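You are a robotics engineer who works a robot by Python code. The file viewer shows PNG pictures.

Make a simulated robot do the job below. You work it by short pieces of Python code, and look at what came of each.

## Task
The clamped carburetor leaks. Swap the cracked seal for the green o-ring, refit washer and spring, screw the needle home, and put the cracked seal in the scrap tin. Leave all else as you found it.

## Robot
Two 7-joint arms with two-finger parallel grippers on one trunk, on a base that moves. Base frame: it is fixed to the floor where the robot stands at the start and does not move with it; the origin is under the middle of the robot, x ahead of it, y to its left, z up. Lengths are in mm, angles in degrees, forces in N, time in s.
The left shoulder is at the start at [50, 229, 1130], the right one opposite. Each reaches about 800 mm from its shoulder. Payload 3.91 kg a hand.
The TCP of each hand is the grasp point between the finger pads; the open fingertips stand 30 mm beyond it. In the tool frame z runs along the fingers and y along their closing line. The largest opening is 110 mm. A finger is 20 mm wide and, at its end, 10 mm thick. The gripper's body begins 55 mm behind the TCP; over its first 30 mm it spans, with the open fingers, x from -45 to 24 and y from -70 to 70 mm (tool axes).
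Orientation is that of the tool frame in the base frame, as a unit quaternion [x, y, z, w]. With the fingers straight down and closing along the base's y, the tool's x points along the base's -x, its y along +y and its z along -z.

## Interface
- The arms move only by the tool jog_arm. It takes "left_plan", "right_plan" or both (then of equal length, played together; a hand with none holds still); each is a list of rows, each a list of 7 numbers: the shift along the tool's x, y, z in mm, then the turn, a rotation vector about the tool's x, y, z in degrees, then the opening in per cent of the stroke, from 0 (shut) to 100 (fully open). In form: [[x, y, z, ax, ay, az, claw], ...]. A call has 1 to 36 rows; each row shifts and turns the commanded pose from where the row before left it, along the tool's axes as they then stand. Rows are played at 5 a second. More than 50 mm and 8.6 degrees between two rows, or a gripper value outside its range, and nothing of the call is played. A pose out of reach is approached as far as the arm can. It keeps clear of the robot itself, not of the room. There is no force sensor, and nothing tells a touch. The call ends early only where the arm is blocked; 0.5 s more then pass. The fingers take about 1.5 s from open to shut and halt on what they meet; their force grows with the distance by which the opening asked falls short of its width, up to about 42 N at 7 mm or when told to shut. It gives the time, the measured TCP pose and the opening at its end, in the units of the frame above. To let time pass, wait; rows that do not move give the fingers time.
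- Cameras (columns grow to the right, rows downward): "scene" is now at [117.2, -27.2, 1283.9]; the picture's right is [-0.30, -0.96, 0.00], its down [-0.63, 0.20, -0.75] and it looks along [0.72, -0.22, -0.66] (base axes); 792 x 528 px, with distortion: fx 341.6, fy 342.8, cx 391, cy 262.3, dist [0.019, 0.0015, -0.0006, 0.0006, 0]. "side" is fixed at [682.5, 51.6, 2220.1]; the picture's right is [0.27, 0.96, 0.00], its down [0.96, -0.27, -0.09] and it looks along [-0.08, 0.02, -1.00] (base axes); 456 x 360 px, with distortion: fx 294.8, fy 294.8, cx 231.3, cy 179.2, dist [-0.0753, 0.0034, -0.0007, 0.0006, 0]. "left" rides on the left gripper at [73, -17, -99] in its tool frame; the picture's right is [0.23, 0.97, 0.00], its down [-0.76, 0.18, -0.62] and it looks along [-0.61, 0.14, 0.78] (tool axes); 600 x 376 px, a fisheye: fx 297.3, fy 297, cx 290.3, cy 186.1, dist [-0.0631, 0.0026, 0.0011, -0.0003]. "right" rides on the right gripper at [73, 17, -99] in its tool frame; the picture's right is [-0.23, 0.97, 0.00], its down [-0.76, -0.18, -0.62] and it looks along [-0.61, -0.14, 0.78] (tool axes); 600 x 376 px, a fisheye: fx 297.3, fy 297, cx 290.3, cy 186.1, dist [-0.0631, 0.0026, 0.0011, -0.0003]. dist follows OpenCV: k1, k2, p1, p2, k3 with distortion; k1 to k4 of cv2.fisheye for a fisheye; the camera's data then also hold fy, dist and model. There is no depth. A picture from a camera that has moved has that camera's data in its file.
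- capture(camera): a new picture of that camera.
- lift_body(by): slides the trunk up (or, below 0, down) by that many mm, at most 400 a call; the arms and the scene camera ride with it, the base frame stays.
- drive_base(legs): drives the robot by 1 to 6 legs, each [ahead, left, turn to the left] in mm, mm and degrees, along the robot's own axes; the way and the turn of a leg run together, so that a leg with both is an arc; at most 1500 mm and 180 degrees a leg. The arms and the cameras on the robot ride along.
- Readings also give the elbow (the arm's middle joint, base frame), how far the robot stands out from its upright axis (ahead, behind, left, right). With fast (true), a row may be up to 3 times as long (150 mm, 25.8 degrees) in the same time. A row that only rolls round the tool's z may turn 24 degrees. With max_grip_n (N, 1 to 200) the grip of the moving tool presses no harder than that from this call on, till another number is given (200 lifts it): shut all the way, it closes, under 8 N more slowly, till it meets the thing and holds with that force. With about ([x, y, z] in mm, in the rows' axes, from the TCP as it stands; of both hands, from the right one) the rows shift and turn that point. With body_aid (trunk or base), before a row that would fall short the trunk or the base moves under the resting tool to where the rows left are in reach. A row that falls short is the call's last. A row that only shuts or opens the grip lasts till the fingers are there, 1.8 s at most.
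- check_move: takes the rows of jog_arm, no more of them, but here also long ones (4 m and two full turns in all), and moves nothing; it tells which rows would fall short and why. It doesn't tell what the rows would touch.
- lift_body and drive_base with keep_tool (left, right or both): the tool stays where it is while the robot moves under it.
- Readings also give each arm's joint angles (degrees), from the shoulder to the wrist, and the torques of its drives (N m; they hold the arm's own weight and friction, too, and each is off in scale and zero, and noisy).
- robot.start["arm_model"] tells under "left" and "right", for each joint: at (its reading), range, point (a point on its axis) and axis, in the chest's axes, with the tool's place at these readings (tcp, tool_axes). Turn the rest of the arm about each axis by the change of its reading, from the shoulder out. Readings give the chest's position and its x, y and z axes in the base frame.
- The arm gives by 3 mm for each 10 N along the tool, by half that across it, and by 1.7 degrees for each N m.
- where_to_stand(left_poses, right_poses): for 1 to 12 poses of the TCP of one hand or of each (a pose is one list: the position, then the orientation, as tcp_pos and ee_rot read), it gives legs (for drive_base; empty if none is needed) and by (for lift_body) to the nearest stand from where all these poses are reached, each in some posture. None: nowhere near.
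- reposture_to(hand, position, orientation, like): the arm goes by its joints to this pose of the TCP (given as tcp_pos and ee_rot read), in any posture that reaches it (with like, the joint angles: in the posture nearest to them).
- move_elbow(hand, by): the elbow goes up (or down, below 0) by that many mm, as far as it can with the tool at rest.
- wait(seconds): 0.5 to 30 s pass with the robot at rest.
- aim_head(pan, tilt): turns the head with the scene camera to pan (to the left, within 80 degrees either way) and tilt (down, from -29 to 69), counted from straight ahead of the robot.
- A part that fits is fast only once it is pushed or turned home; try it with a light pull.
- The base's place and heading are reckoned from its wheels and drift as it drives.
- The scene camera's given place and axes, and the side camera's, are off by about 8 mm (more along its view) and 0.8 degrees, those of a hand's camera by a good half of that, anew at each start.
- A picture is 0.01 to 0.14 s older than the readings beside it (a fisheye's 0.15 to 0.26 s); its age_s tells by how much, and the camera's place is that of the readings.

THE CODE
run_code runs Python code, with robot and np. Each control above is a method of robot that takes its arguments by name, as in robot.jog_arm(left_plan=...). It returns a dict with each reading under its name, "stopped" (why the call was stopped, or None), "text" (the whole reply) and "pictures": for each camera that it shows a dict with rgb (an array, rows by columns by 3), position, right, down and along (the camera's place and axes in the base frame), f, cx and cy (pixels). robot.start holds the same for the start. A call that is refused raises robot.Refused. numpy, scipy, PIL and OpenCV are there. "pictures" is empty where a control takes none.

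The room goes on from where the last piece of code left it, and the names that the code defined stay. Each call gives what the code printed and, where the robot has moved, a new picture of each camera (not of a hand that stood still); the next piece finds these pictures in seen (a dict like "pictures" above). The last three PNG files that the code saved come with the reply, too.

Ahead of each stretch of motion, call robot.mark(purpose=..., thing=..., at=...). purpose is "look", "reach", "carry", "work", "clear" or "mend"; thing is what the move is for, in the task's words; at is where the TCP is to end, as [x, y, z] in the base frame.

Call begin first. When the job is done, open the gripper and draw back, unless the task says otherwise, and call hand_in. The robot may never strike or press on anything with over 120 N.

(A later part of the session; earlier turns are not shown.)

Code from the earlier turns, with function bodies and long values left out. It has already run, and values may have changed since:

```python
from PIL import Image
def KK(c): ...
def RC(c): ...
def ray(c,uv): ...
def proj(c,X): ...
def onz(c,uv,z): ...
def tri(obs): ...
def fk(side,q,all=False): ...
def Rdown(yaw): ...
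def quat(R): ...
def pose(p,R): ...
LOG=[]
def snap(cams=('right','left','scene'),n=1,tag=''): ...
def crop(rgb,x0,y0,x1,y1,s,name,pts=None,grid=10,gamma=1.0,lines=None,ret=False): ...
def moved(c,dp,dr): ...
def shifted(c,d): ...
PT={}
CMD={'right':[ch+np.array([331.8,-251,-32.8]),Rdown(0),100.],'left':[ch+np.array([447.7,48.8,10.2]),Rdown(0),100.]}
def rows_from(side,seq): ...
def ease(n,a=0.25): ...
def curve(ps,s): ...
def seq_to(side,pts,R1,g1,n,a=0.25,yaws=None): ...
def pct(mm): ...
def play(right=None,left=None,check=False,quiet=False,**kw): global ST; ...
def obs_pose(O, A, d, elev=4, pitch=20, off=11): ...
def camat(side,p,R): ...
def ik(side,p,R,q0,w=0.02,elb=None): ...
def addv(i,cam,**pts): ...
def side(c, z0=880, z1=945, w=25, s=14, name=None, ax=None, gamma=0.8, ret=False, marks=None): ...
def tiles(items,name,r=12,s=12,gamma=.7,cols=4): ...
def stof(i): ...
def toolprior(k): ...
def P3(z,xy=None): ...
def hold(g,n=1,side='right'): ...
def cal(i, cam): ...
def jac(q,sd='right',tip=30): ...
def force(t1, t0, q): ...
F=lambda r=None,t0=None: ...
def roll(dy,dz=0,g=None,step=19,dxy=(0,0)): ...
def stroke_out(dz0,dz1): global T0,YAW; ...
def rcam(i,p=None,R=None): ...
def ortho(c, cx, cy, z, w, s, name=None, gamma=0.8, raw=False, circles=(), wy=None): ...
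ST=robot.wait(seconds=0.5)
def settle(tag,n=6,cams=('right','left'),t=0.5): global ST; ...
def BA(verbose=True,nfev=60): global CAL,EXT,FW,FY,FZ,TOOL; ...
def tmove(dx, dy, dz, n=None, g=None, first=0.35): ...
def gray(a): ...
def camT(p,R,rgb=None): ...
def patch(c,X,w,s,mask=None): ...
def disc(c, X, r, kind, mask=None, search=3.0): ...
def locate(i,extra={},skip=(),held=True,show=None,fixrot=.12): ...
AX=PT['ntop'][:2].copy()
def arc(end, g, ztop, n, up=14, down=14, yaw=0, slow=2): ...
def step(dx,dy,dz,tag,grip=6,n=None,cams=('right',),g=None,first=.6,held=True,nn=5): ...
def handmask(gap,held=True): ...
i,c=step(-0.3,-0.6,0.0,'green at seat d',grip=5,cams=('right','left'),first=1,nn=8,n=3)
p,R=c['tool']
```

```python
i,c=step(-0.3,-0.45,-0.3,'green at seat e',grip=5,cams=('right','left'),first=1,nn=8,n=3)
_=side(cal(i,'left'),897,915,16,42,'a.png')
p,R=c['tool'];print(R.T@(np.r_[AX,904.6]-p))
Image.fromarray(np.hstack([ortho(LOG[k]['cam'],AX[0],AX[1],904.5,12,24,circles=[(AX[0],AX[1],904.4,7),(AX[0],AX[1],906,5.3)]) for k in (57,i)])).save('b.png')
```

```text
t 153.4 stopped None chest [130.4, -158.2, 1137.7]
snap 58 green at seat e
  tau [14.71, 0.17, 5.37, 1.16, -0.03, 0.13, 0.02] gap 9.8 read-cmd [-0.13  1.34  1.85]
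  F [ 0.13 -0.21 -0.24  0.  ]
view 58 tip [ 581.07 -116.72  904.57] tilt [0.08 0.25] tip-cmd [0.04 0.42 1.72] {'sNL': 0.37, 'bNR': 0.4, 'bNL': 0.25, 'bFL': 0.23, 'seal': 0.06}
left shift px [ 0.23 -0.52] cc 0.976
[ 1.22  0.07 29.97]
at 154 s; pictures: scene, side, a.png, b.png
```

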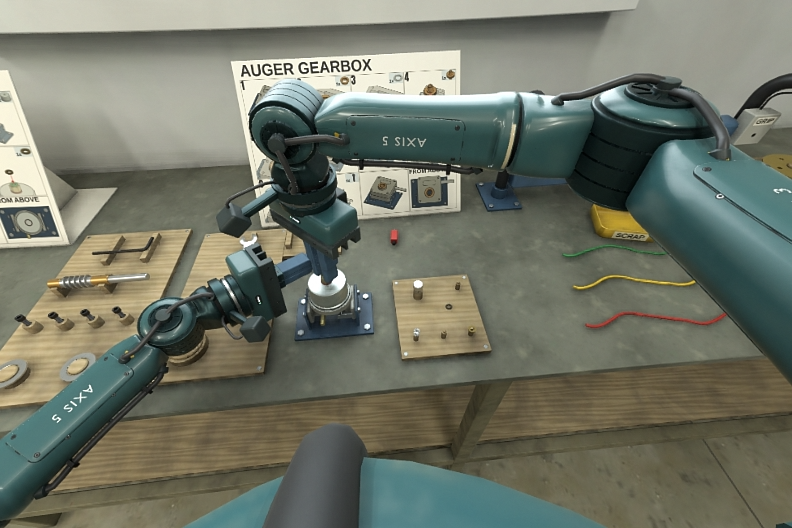

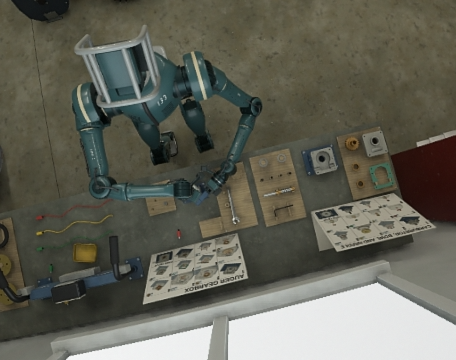

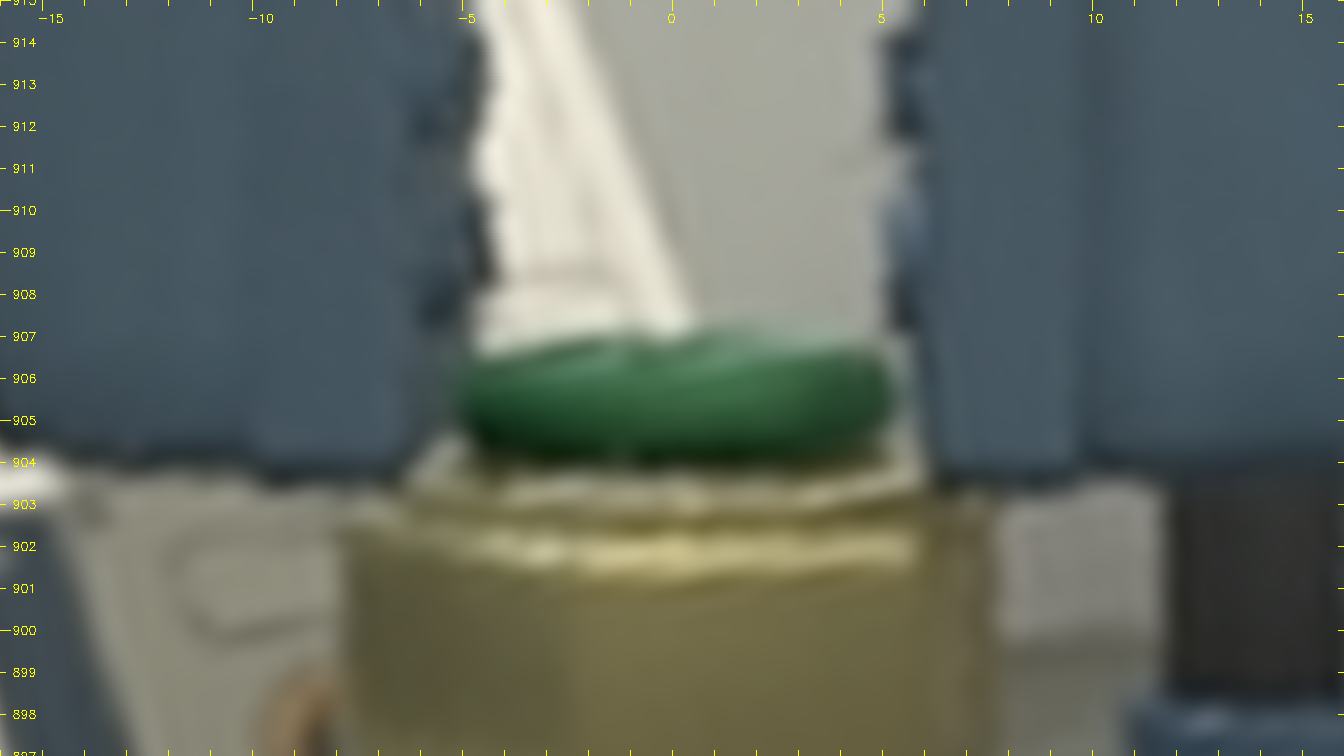

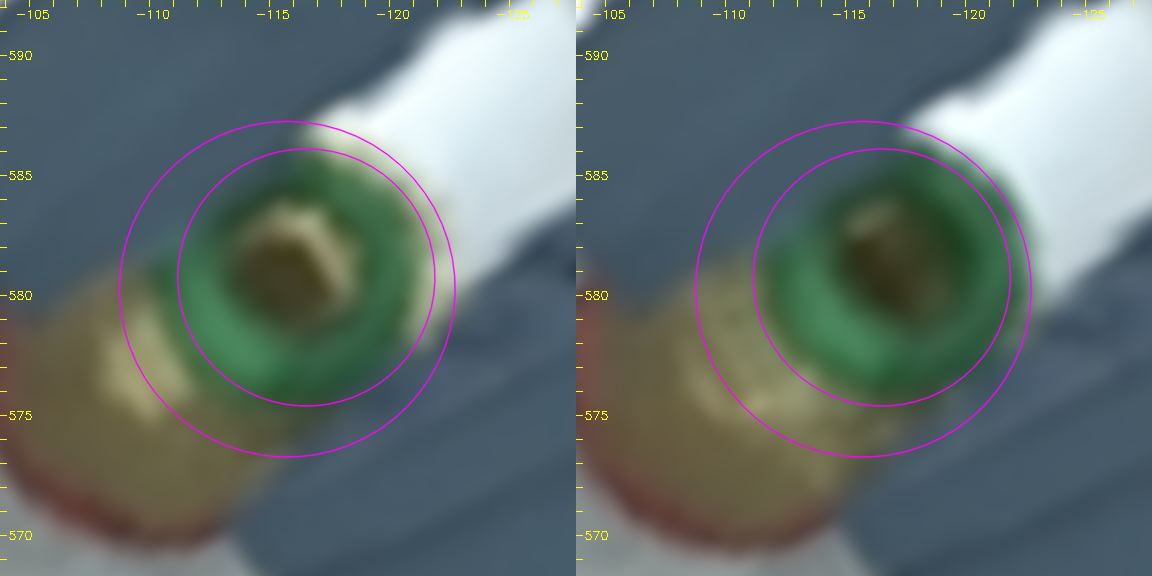

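```python
i,c=step(0.72,0.05,0.0,'green at seat f',grip=5,cams=('right','left'),first=1,nn=8,n=3)
_=side(cal(i,'left'),897,915,16,42,'a.png')
p,R=c['tool'];print(R.T@(np.r_[AX,904.6]-p))
Image.fromarray(np.hstack([ortho(LOG[k]['cam'],AX[0],AX[1],904.5,12,24,circles=[(AX[0],AX[1],904.4,7),(AX[0],AX[1],906,5.3)]) for k in (58,i)])).save('b.png')
```

```text
t 154.8 stopped None chest [130.4, -158.2, 1137.7]
snap 59 green at seat f
  tau [14.66, -0.23, 5.42, 1.15, 0.01, 0.07, 0.01] gap 9.7 read-cmd [0.63 1.58 3.35]
  F [ 0.01  0.12 -0.29  0.01]
view 59 tip [ 580.34 -116.46  904.52] tilt [-0.07  0.14] tip-cmd [-0.23  0.12  1.67] {'sNL': 0.38, 'sNR': 0.45, 'bNR': 0.16, 'bNL': 0.12, 'bFL': 0.24, 'seal': 0.28}
left shift px [ 0.2  -0.38] cc 0.971
[ 0.54  0.42 29.93]
at 155 s; pictures: scene, side, a.png, b.png
```

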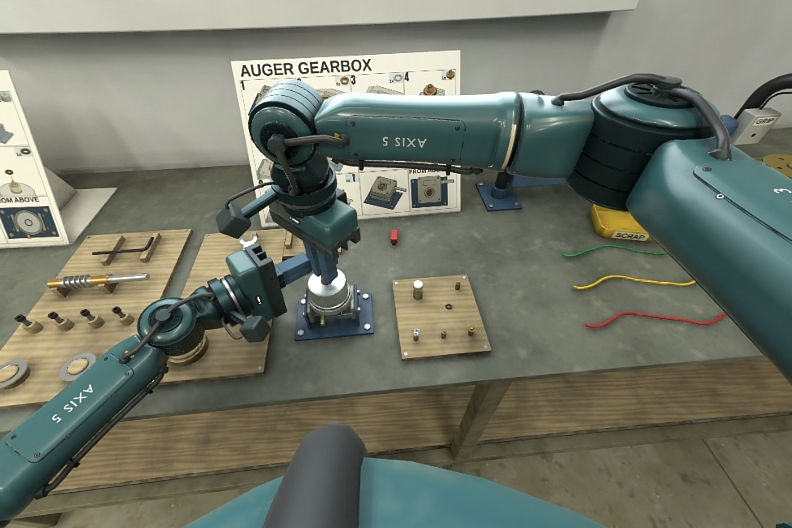

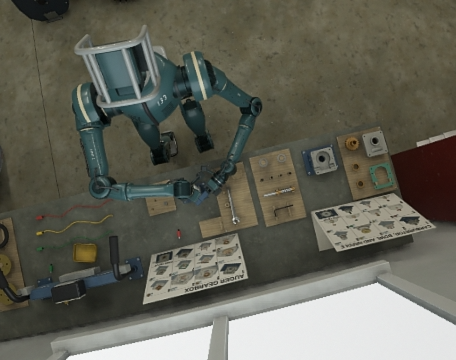

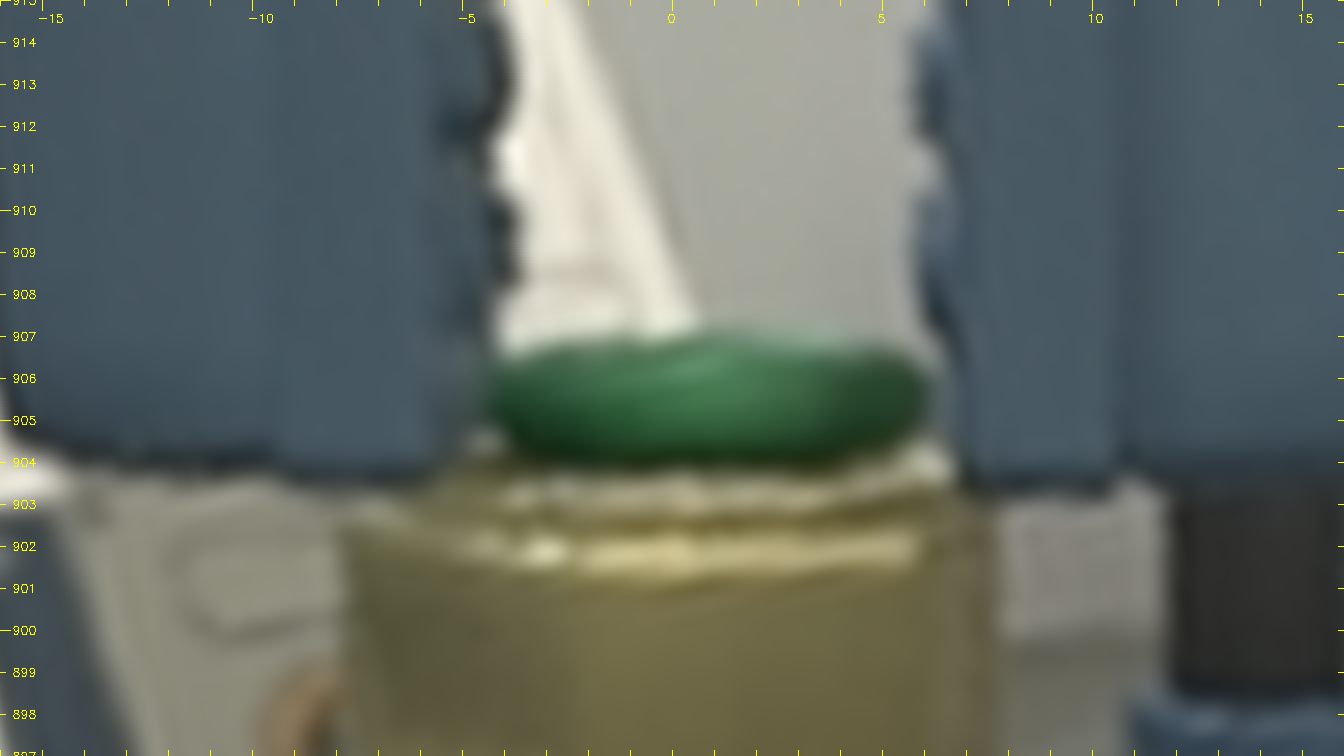

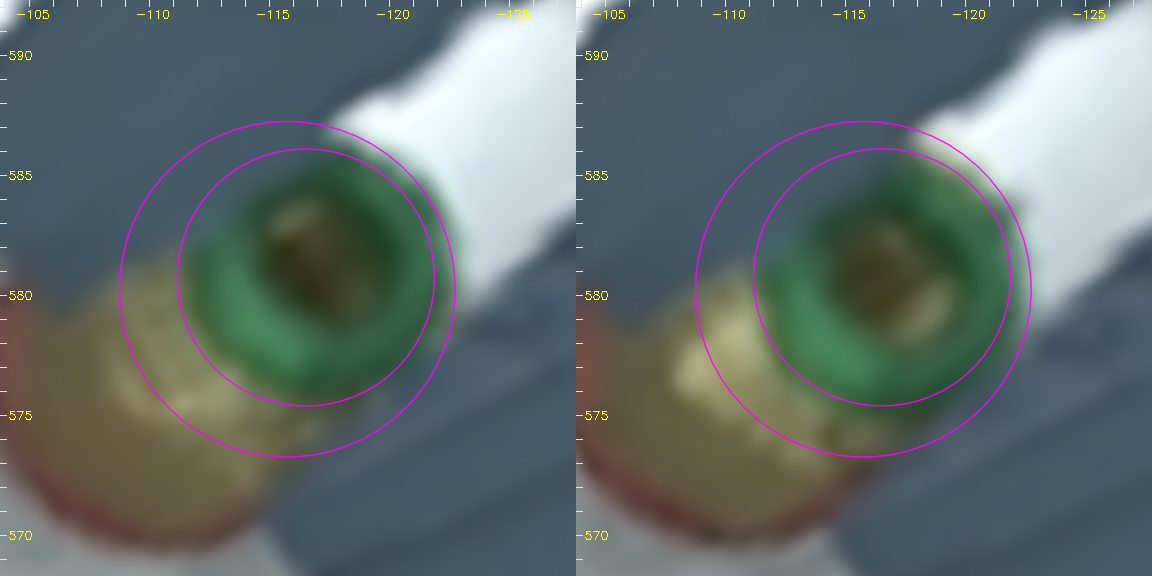

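```python
i,c=step(0.0,0.55,0.0,'green at seat g',grip=5,cams=('right','left'),first=1,nn=8,n=3)
_=side(cal(i,'left'),897,915,16,42,'a.png')
p,R=c['tool'];print(R.T@(np.r_[AX,904.6]-p))
Image.fromarray(np.hstack([ortho(LOG[k]['cam'],AX[0],AX[1],904.5,12,24,circles=[(AX[0],AX[1],904.4,7),(AX[0],AX[1],906,5.3)]) for k in (59,i)])).save('b.png')
```

```text
t 156.1 stopped None chest [130.4, -158.2, 1137.7]
snap 60 green at seat g
  tau [14.8, -0.14, 5.41, 0.95, -0.11, 0.03, 0.03] gap 9.7 read-cmd [ 0.92 -0.2   1.85]
  F [ 0.58  0.17 -0.38 -0.01]
view 60 tip [ 581.08 -116.51  904.72] tilt [-0.07  0.1 ] tip-cmd [ 0.1  -0.3   1.87] {'sNL': 0.41, 'sNR': 0.56, 'bNR': 0.26, 'bNL': 0.21, 'bFL': 0.23, 'seal': 0.35}
left shift px [ 0.27 -0.31] cc 0.975
[ 1.07 -0.08 30.12]
at 157 s; pictures: scene, side, a.png, b.png
```

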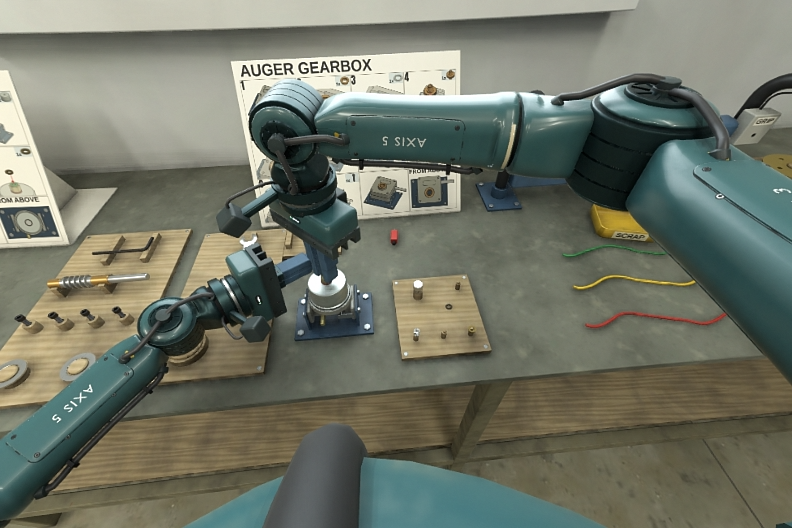

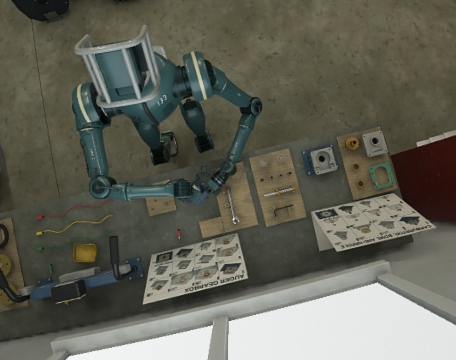

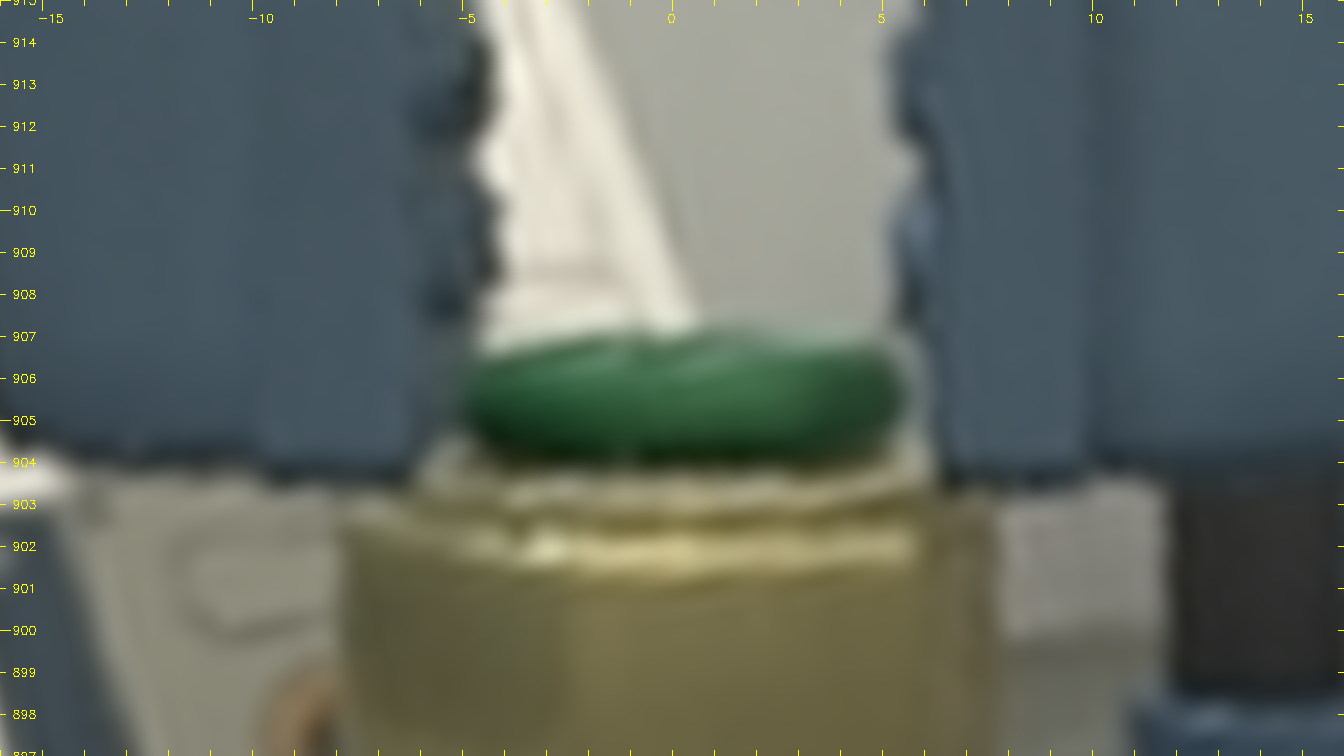

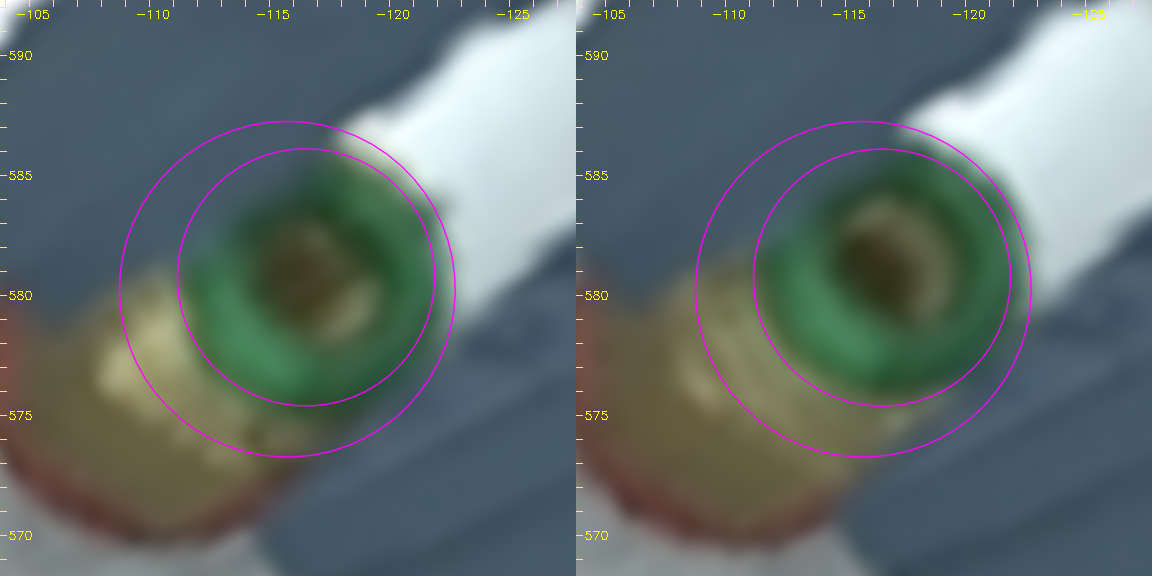

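```python
r=play(hold(pct(17),2),max_grip_n=5)
i=settle('green released',n=8);c=locate(i,held=False)
Image.fromarray(np.vstack([side(cal(k,'left'),899,910,14,42) for k in (43,i)])).save('a.png')
Image.fromarray(np.hstack([ortho(LOG[k]['cam'],AX[0],AX[1],904.5,12,24,circles=[(AX[0],AX[1],904.4,7),(AX[0],AX[1],904.9,5.3)]) for k in (41,i)])).save('b.png')
```

```text
right cmd [ 580.98 -116.2   932.85] read-cmd [ 1.02 -0.2   1.85] rot [ 0.21 -0.09 -0.03] gap 16.9 q [87.5, 6.8, -88.9, 83.1, -92.6, 90.3, -56.8] tau [14.92, 0.12, 5.4, 1.31, 0.0, 0.07, 0.04]
t 157.4 stopped None chest [130.5, -158.2, 1137.7]
snap 61 green released
  tau [15.11, 0.23, 5.32, 1.15, 0.02, 0.08, 0.03] gap 16.9 read-cmd [ 0.92 -0.2   1.85]
view 61 tip [ 581.06 -116.52  904.71] tilt [-0.07  0.11] tip-cmd [ 0.08 -0.31  1.86] {'sNL': 0.41, 'sNR': 0.52, 'bNR': 0.26, 'bNL': 0.2, 'bFL': 0.23, 'seal': 0.33}
left shift px [ 0.2  -0.39] cc 0.975
left shift px [ 0.21 -0.43] cc 0.977
at 158 s; pictures: scene, right, side, a.png, b.png
```

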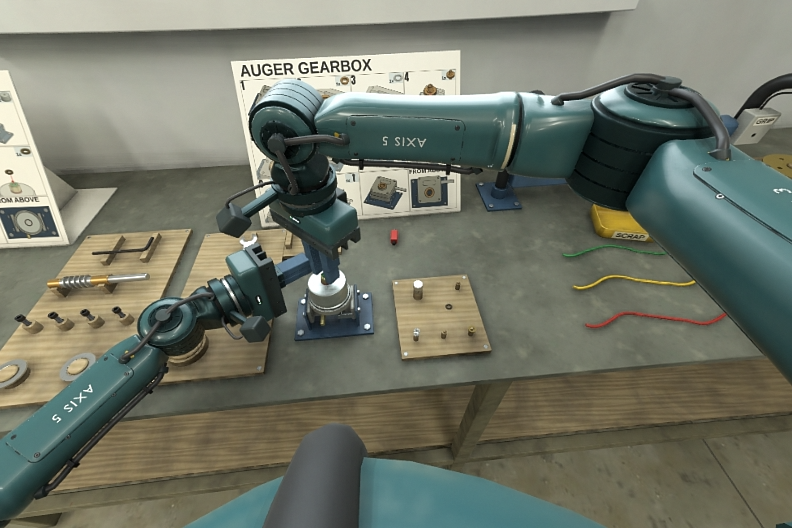

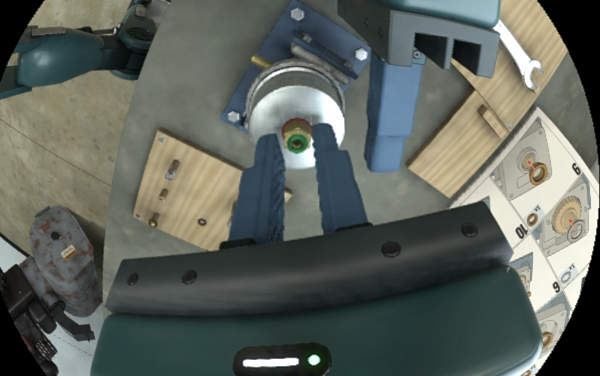

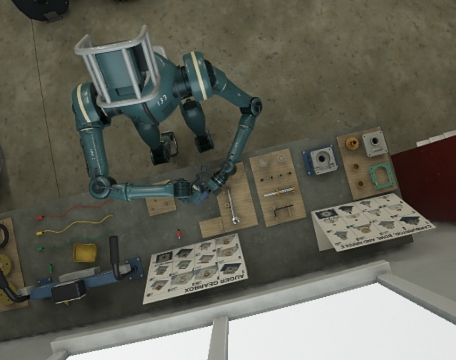

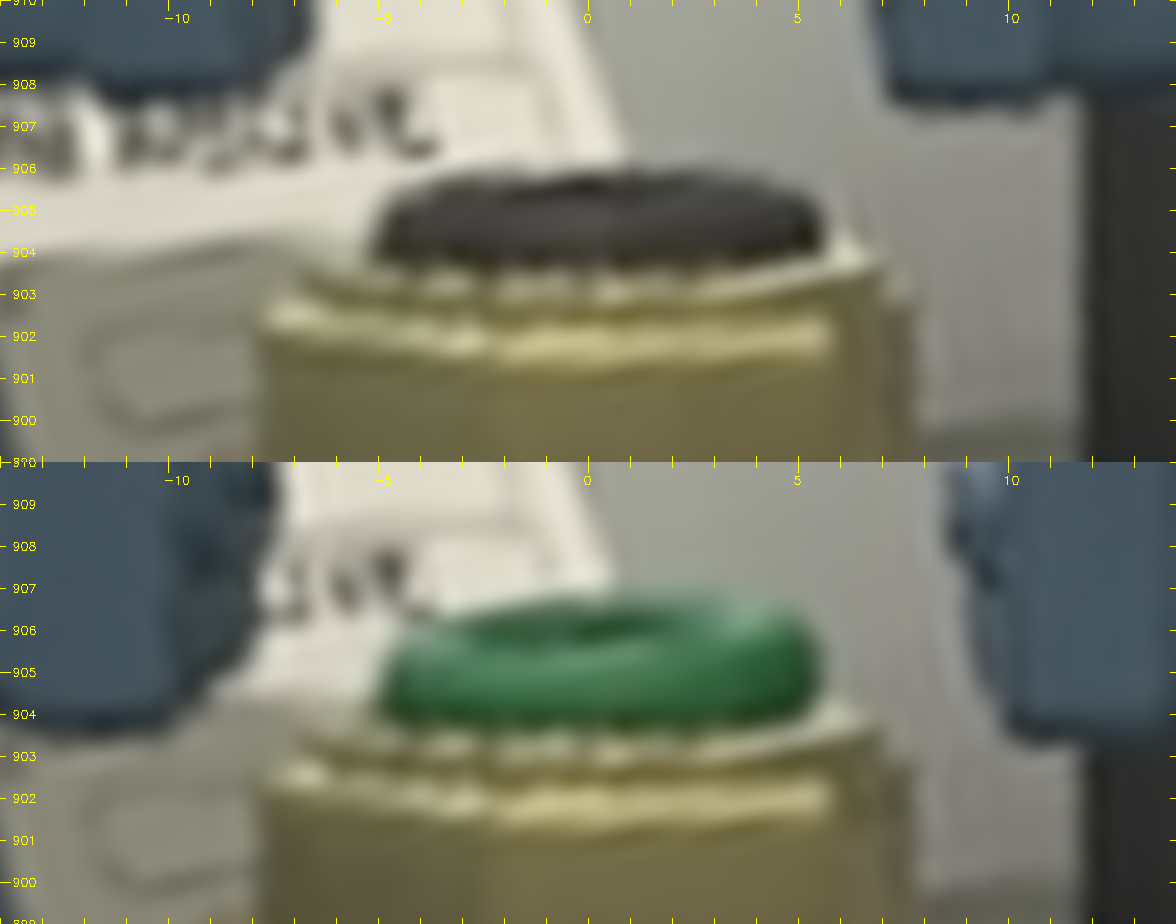

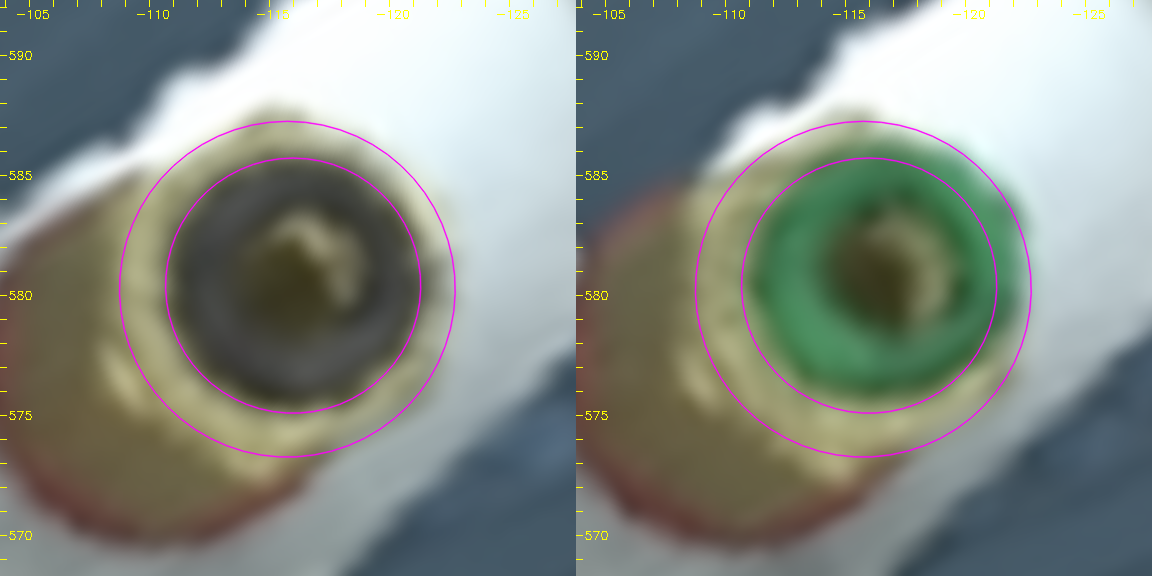

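```python
robot.mark(purpose="work",thing="green o-ring (press it into its seat)",at=[580,-115.5,935.3])
p,R,g=CMD['right']
sq=[(p+R@[-.3,0,-2],R,g),(p+R@[-.5,0,-4.5],R,g),(p+R@[-.5,0,-4.5],R,0)]
r=play(sq,max_grip_n=5)
i=settle('shut above ring',n=4);c=locate(i,held=False);a=side(cal(i,'left'),899,910,14,42)
T0=np.array(ST['right_joint torques'])
ztip=(c['tool'][0]+30*c['tool'][1][:,2])[2]-0.55;print('tip',ztip,'gap',ST['right_finger_gap'])
p,R,g=CMD['right'];d1=ztip-906.0
sq=[(p+R@[0,0,d1*.6],R,0),(p+R@[0,0,d1],R,0),(p+R@[0.5,.1,d1+.3],R,0),(p+R@[1.1,.25,d1+.7],R,0),(p+R@[1.7,.4,d1+1.2],R,0)]
r=play(sq,max_grip_n=5)
i=settle('ring pressed',n=8);c=locate(i,held=False);print(F())
Image.fromarray(np.vstack([a,side(cal(i,'left'),899,910,14,42)])).save('a.png')
```

```text
right cmd [ 581.32 -116.57  937.35] read-cmd [ 0.68 -0.03  0.15] rot [ 0.21 -0.09 -0.03] gap 0.1 q [87.9, 6.7, -88.6, 82.8, -92.2, 90.7, -56.9] tau [14.8, 0.01, 5.46, 1.19, -0.01, 0.07, 0.03]
t 159.4 stopped None chest [130.5, -158.2, 1137.7]
snap 62 shut above ring
  tau [14.95, 0.02, 5.54, 1.33, 0.01, 0.1, 0.07] gap 0.1 read-cmd [0.68 0.07 0.25]
view 62 tip [ 581.96 -115.88  908.62] tilt [-0.04  0.13] tip-cmd [0.64 0.69 1.27] {'sNL': 0.41, 'sNR': 0.33, 'bNR': 0.15, 'bNL': 0.15, 'bFL': 0.21, 'seal': 0.18}
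left shift px [ 0.19 -0.44] cc 0.978
tip 908.0721543213275 gap 0.1
right cmd [ 580.45 -115.05  934.08] read-cmd [ 1.25 -0.85  3.02] rot [ 0.21 -0.09 -0.03] gap 0.1 q [87.7, 6.7, -88.7, 83.1, -92.5, 90.5, -56.6] tau [13.48, -0.05, 4.55, 1.97, 0.4, 0.09, 0.08]
t 161.0 stopped None chest [130.4, -158.2, 1137.8]
snap 63 ring pressed
  tau [13.25, -0.19, 4.68, 1.82, 0.45, 0.14, 0.04] gap 0.1 read-cmd [ 1.15 -0.85  3.02]
view 63 tip [ 580.61 -115.61  907.23] tilt [0.17 0.12] tip-cmd [ 0.16 -0.56  3.15] {'sNL': 0.32, 'sNR': 0.48, 'bNR': 0.2, 'bNL': 0.15, 'bFL': 0.2, 'seal': 0.28}
[-1.94  0.26 -2.81  0.03]
left shift px [ 0.08 -0.39] cc 0.974
at 162 s; pictures: scene, right, side, a.png
```

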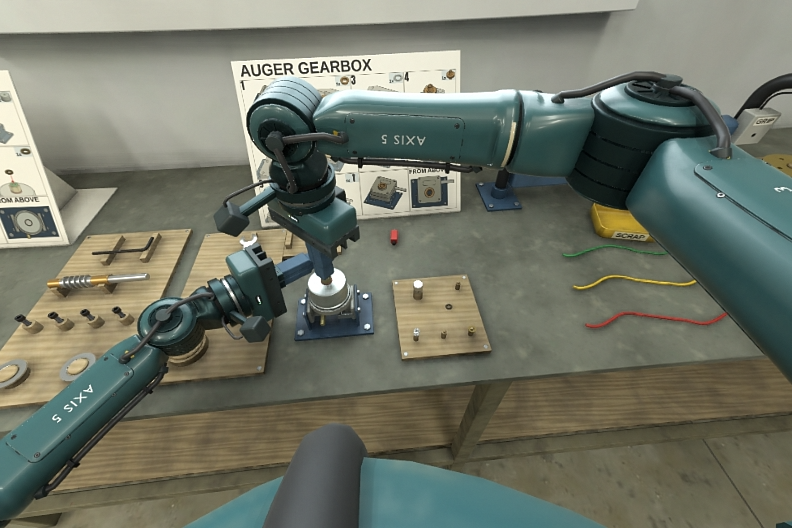

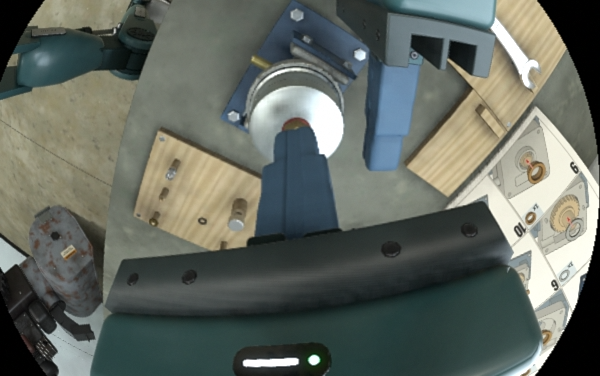

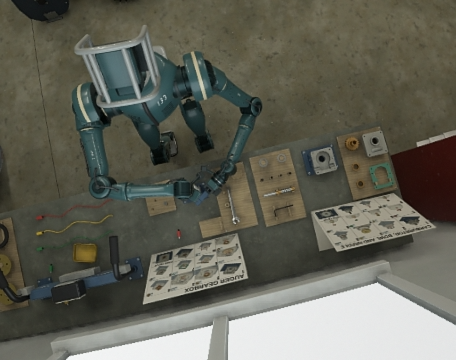

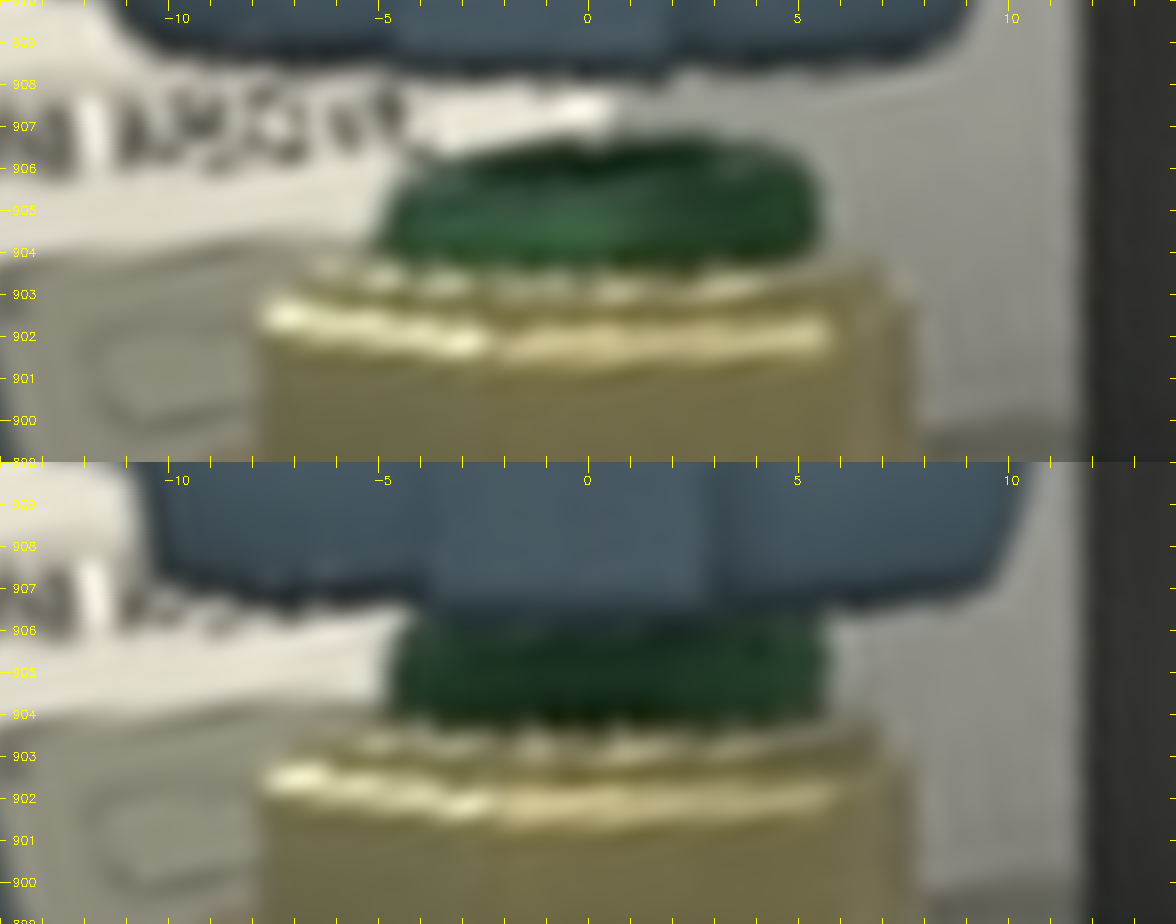

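```python
robot.mark(purpose="mend",thing="green o-ring (it sits tilted on the seat's rim)",at=[580.5,-115.5,939])
p,R,g=CMD['right']
sq=[(p+[.3,0,1.5],R,0),(p+[.4,0,4.0],R,0),(p+[.4,0,4.0],R,pct(17))]
r=play(sq,max_grip_n=5)
i=settle('look at ring',n=10);c=locate(i,held=False)
Image.fromarray(np.vstack([side(cal(k,'left'),900,909,12,48,gamma=.6) for k in (61,i)])).save('a.png')
Image.fromarray(np.hstack([ortho(LOG[k]['cam'],AX[0],AX[1],904.5,10,23,circles=[(AX[0],AX[1],904.4,7),(AX[0],AX[1],904.9,5.3)]) for k in (41,61,i)])).save('b.png')
```

```text
right cmd [ 580.85 -115.05  938.08] read-cmd [0.35 0.65 2.92] rot [ 0.21 -0.09 -0.03] gap 17.1 q [88.0, 6.5, -88.5, 82.8, -92.2, 90.8, -56.7] tau [14.31, 0.53, 5.35, 1.34, 0.01, 0.03, 0.04]
t 162.4 stopped None chest [130.5, -158.2, 1137.7]
snap 64 look at ring
  tau [14.64, 0.28, 5.59, 1.1, 0.0, 0.1, 0.01] gap 17.1 read-cmd [0.35 0.55 2.82]
view 64 tip [ 581.43 -114.77  910.07] tilt [0.06 0.05] tip-cmd [0.58 0.29 1.99] {'sNL': 0.48, 'sNR': 0.54, 'bNR': 0.19, 'bNL': 0.18, 'bFL': 0.26, 'seal': 0.36}
left shift px [ 0.21 -0.43] cc 0.977
left shift px [ 0.33 -0.44] cc 0.975
at 163 s; pictures: scene, right, side, a.png, b.png
```

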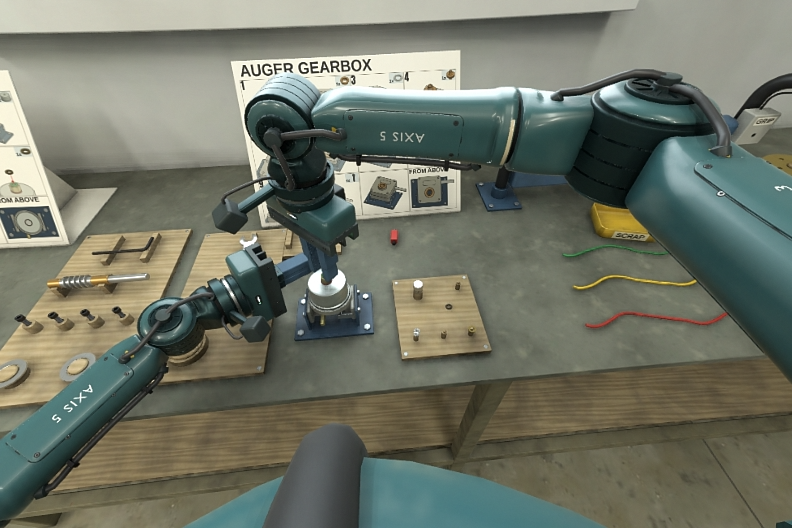

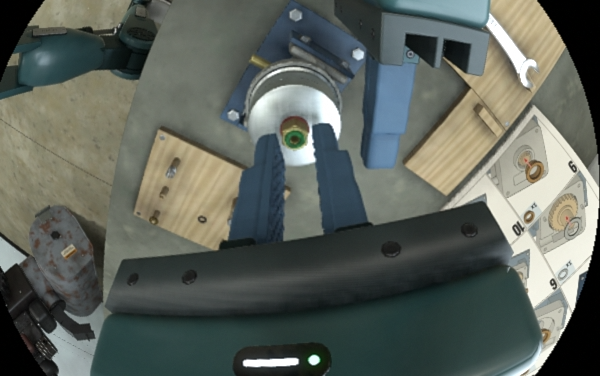

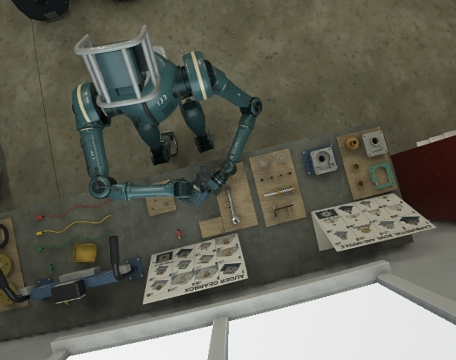

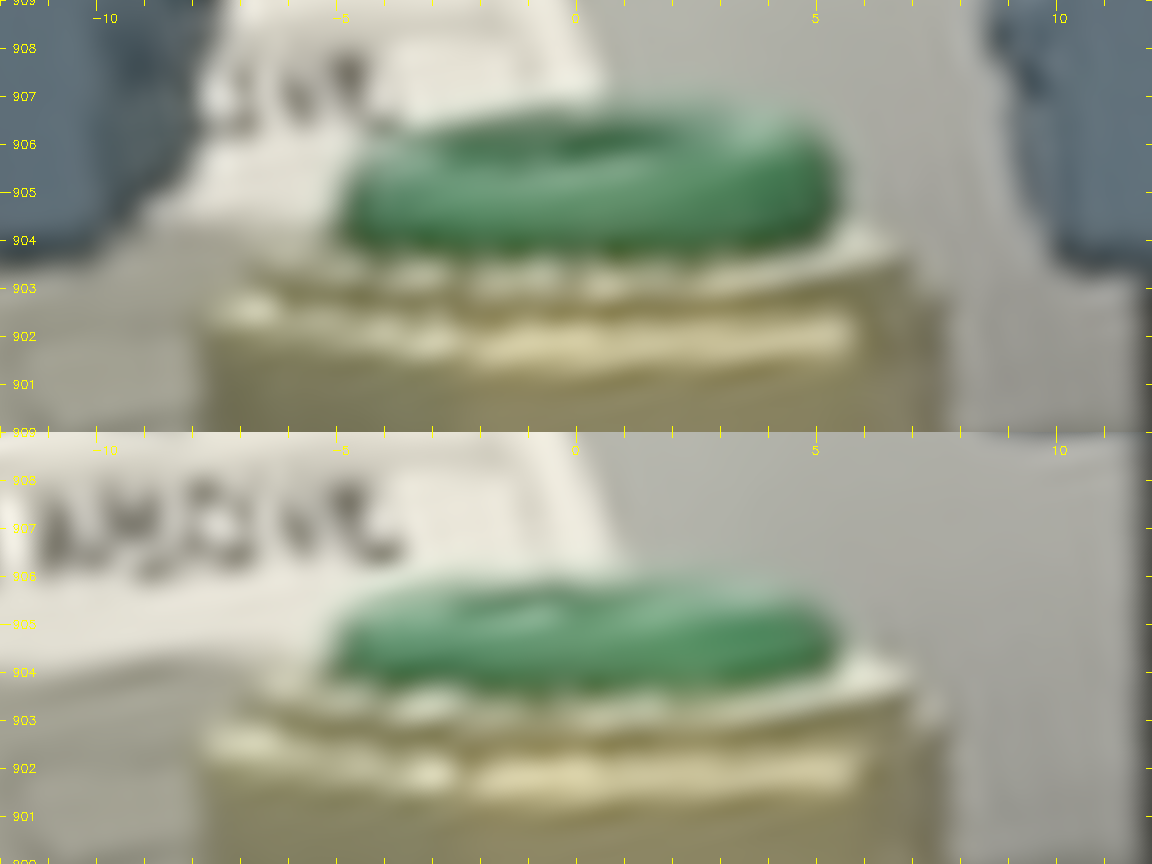

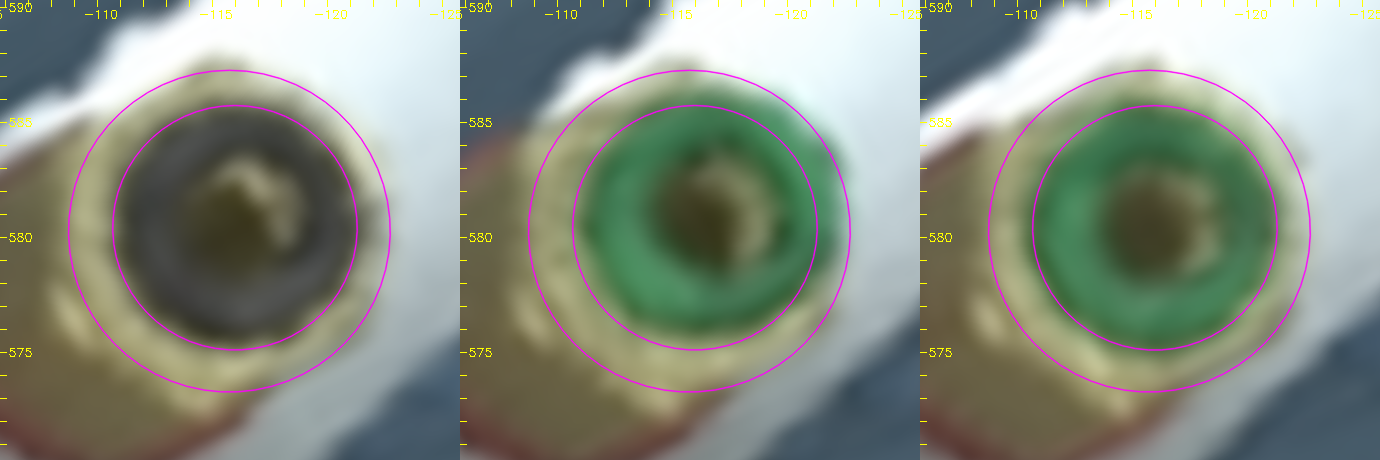

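```python
robot.mark(purpose="reach",thing="washer",at=[512.2,-323,851.1])
sq=arc([512.15,-323.0,849.5],pct(20),975,19,up=4,down=28)
sq=[(p,R,pct(17) if j<3 else pct(20.5)) for j,(p,R,g) in enumerate(sq)]
r=play(sq,max_grip_n=6)
PT['washer']=np.array([512.2,-323.0,823.3])
i=settle('around washer on peg',n=8,cams=('right',));c=locate(i,held=False,show='c.png')
p,R=c['tool'];X=disc(c,PT['washer'],5.9,'dark');print(X,R.T@(PT['p3']-p))
_=ortho(c,512.2,-323,823.3,13,26,'b.png',circles=[(512.2,-322.9,823.3,5.9)],gamma=.7)
```

```text
right cmd [ 512.15 -323.    849.5 ] read-cmd [ 0.05 -1.4   2.7 ] rot [ 0.21 -0.09 -0.03] gap 20.0 q [78.4, 47.0, -94.6, 117.7, -103.2, 82.1, -61.0] tau [11.08, 0.59, 4.82, 2.15, -0.08, 0.02, 0.06]
t 167.0 stopped None chest [130.4, -158.4, 1135.0]
snap 65 around washer on peg
  tau [11.77, 0.92, 4.9, 2.38, 0.01, 0.09, 0.0] gap 20.0 read-cmd [ 0.05 -1.2   2.9 ]
view 65 tip [ 512.43 -323.1   821.61] tilt [0.1  0.12] tip-cmd [ 0.28 -0.1   2.11] {'sFL': 0.13, 'seal': 0.1}
[ 511.91 -322.8   823.3 ] [ 0.3  -0.03 29.71]
at 168 s; pictures: scene, right, side, c.png, b.png
```

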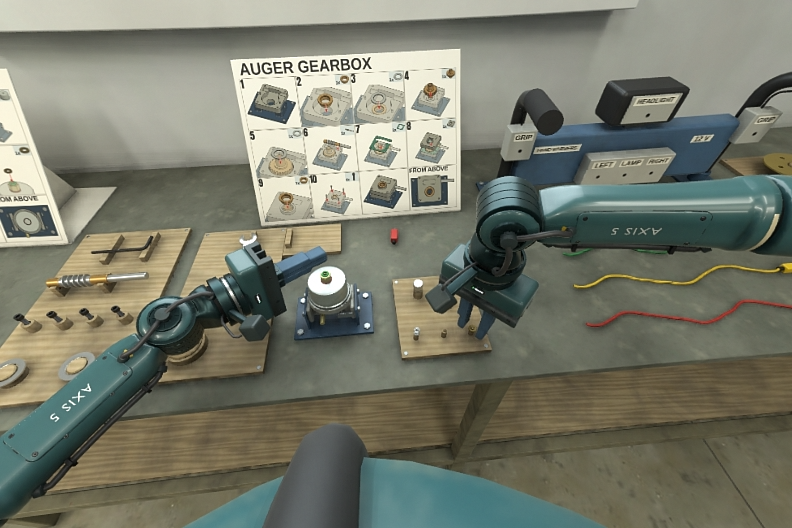

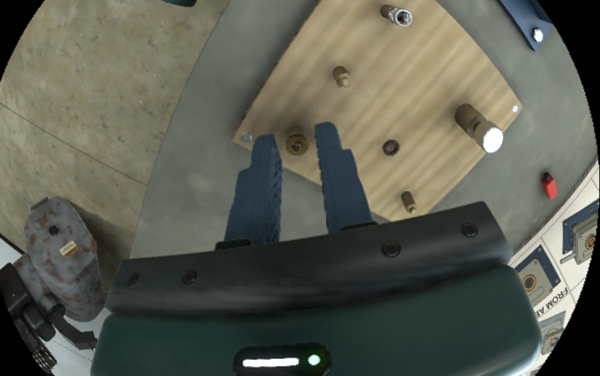

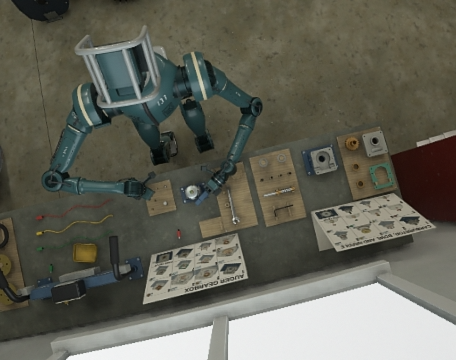

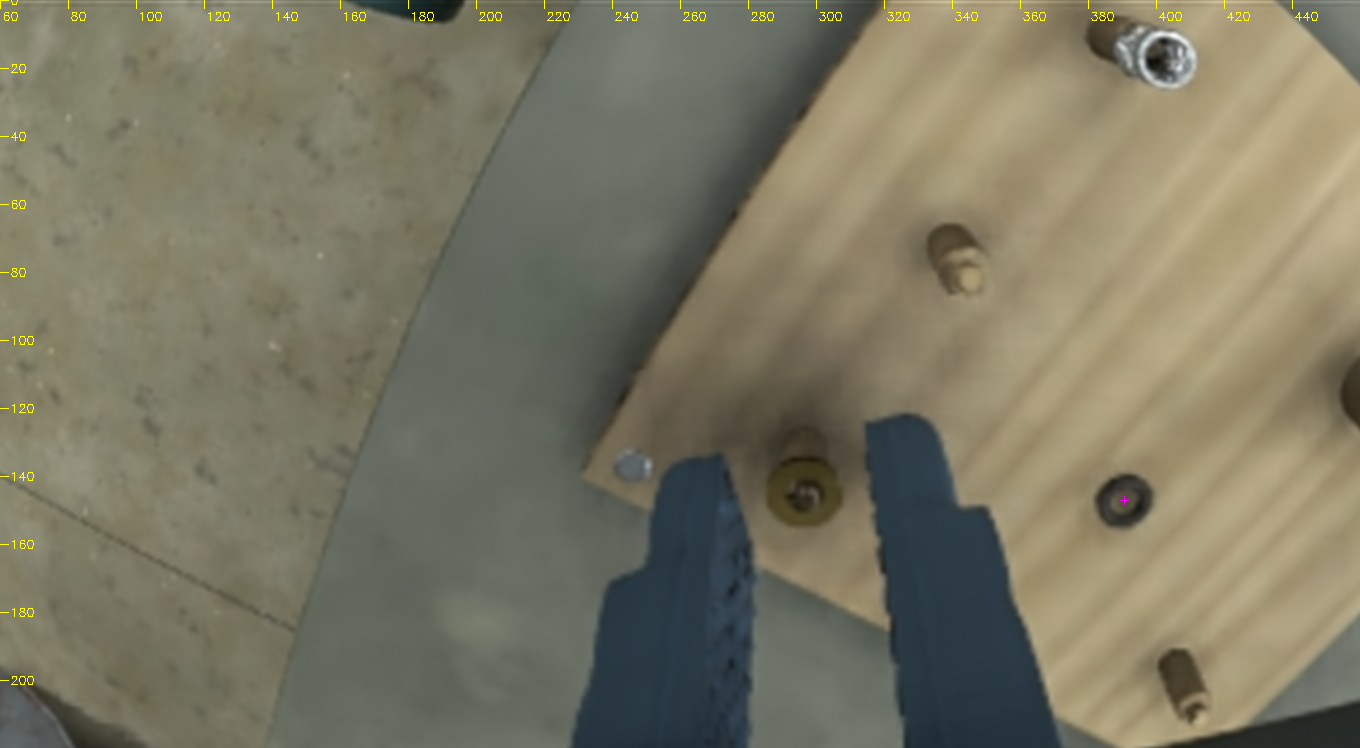

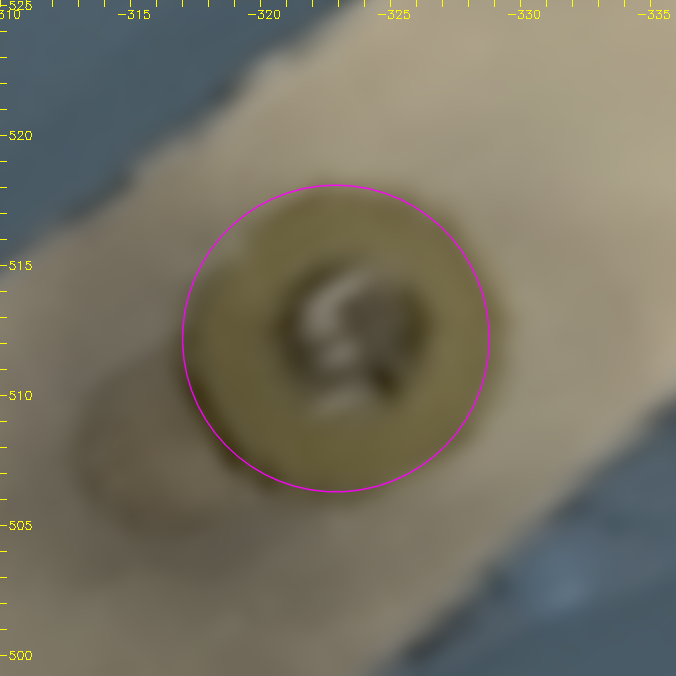

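```python
c=locate(i,held=False,extra={'sNR':np.array([246,136.9])})
r=play(hold(0,2),max_grip_n=6)
i=settle('washer regripped',n=6,cams=('right',));c=locate(i)
a=crop(LOG[i]['right']['rgb'],277,120,317,165,14,None,gamma=.55)
if 10.3<ST['right_finger_gap']<12.8:
    robot.mark(purpose="carry",thing="washer (onto the o-ring)",at=[580.3,-115.8,935.8])
    sq=arc([580.45,-116.0,937.3],0,978,22,up=32,down=10)
    p0=CMD['right'][0];sq=[(p0+[0,0,z],sq[0][1],0) for z in(.8,)]+sq
    r=play(sq,max_grip_n=6)
    i=settle('washer over ring',n=8);c=locate(i)
    _=side(cal(i,'left'),897,915,16,42,'a.png')
    a=np.hstack([a,crop(LOG[i]['right']['rgb'],277,120,317,165,14,None,gamma=.75)])
    p,R=c['tool'];print(R.T@(np.r_[AX,906.3]-p))
Image.fromarray(a).save('b.png')
```

```text
view 65 tip [ 512.44 -323.08  821.57] tilt [0.11 0.12] tip-cmd [ 0.29 -0.08  2.07] {'sNR': 0.02, 'sFL': 0.12, 'seal': 0.08}
right cmd [ 512.15 -323.    849.5 ] read-cmd [ 0.05 -1.2   3.  ] rot [ 0.21 -0.09 -0.03] gap 11.0 q [78.4, 47.0, -94.5, 117.7, -103.2, 82.1, -61.0] tau [11.22, 0.72, 4.9, 2.02, 0.02, 0.07, 0.01]
t 168.7 stopped None chest [130.4, -158.4, 1135.0]
snap 66 washer regripped
  tau [11.42, 0.72, 4.79, 2.15, 0.05, 0.09, 0.01] gap 11.0 read-cmd [ 0.05 -1.2   3.  ]
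view 66 tip [ 512.41 -322.96  821.83] tilt [0.11 0.13] tip-cmd [0.26 0.04 2.33] {'sFL': 0.15, 'sNR': 0.05, 'seal': 0.13}
right cmd [ 580.45 -116.    937.3 ] read-cmd [-0.15  0.2   3.4 ] rot [ 0.21 -0.09 -0.03] gap 11.0 q [89.2, 6.8, -89.1, 83.3, -90.9, 90.6, -56.4] tau [14.57, 0.53, 5.4, 1.46, -0.08, 0.02, 0.09]
t 174.1 stopped None chest [130.7, -157.5, 1129.7]
snap 67 washer over ring
  tau [15.13, 0.46, 5.52, 1.18, 0.01, 0.08, 0.0] gap 11.0 read-cmd [-0.15  0.2   3.6 ]
view 67 tip [ 580.35 -115.99  909.9 ] tilt [0.03 0.06] tip-cmd [-0.1   0.01  2.6 ] {'sNL': 0.35, 'sNR': 0.51, 'bNR': 0.17, 'bNL': 0.19, 'bFL': 0.24, 'seal': 0.37}
left shift px [ 0.21 -0.4 ] cc 0.975
[ 0.19  0.1  33.6 ]
at 175 s; pictures: scene, right, side, a.png, b.png
```

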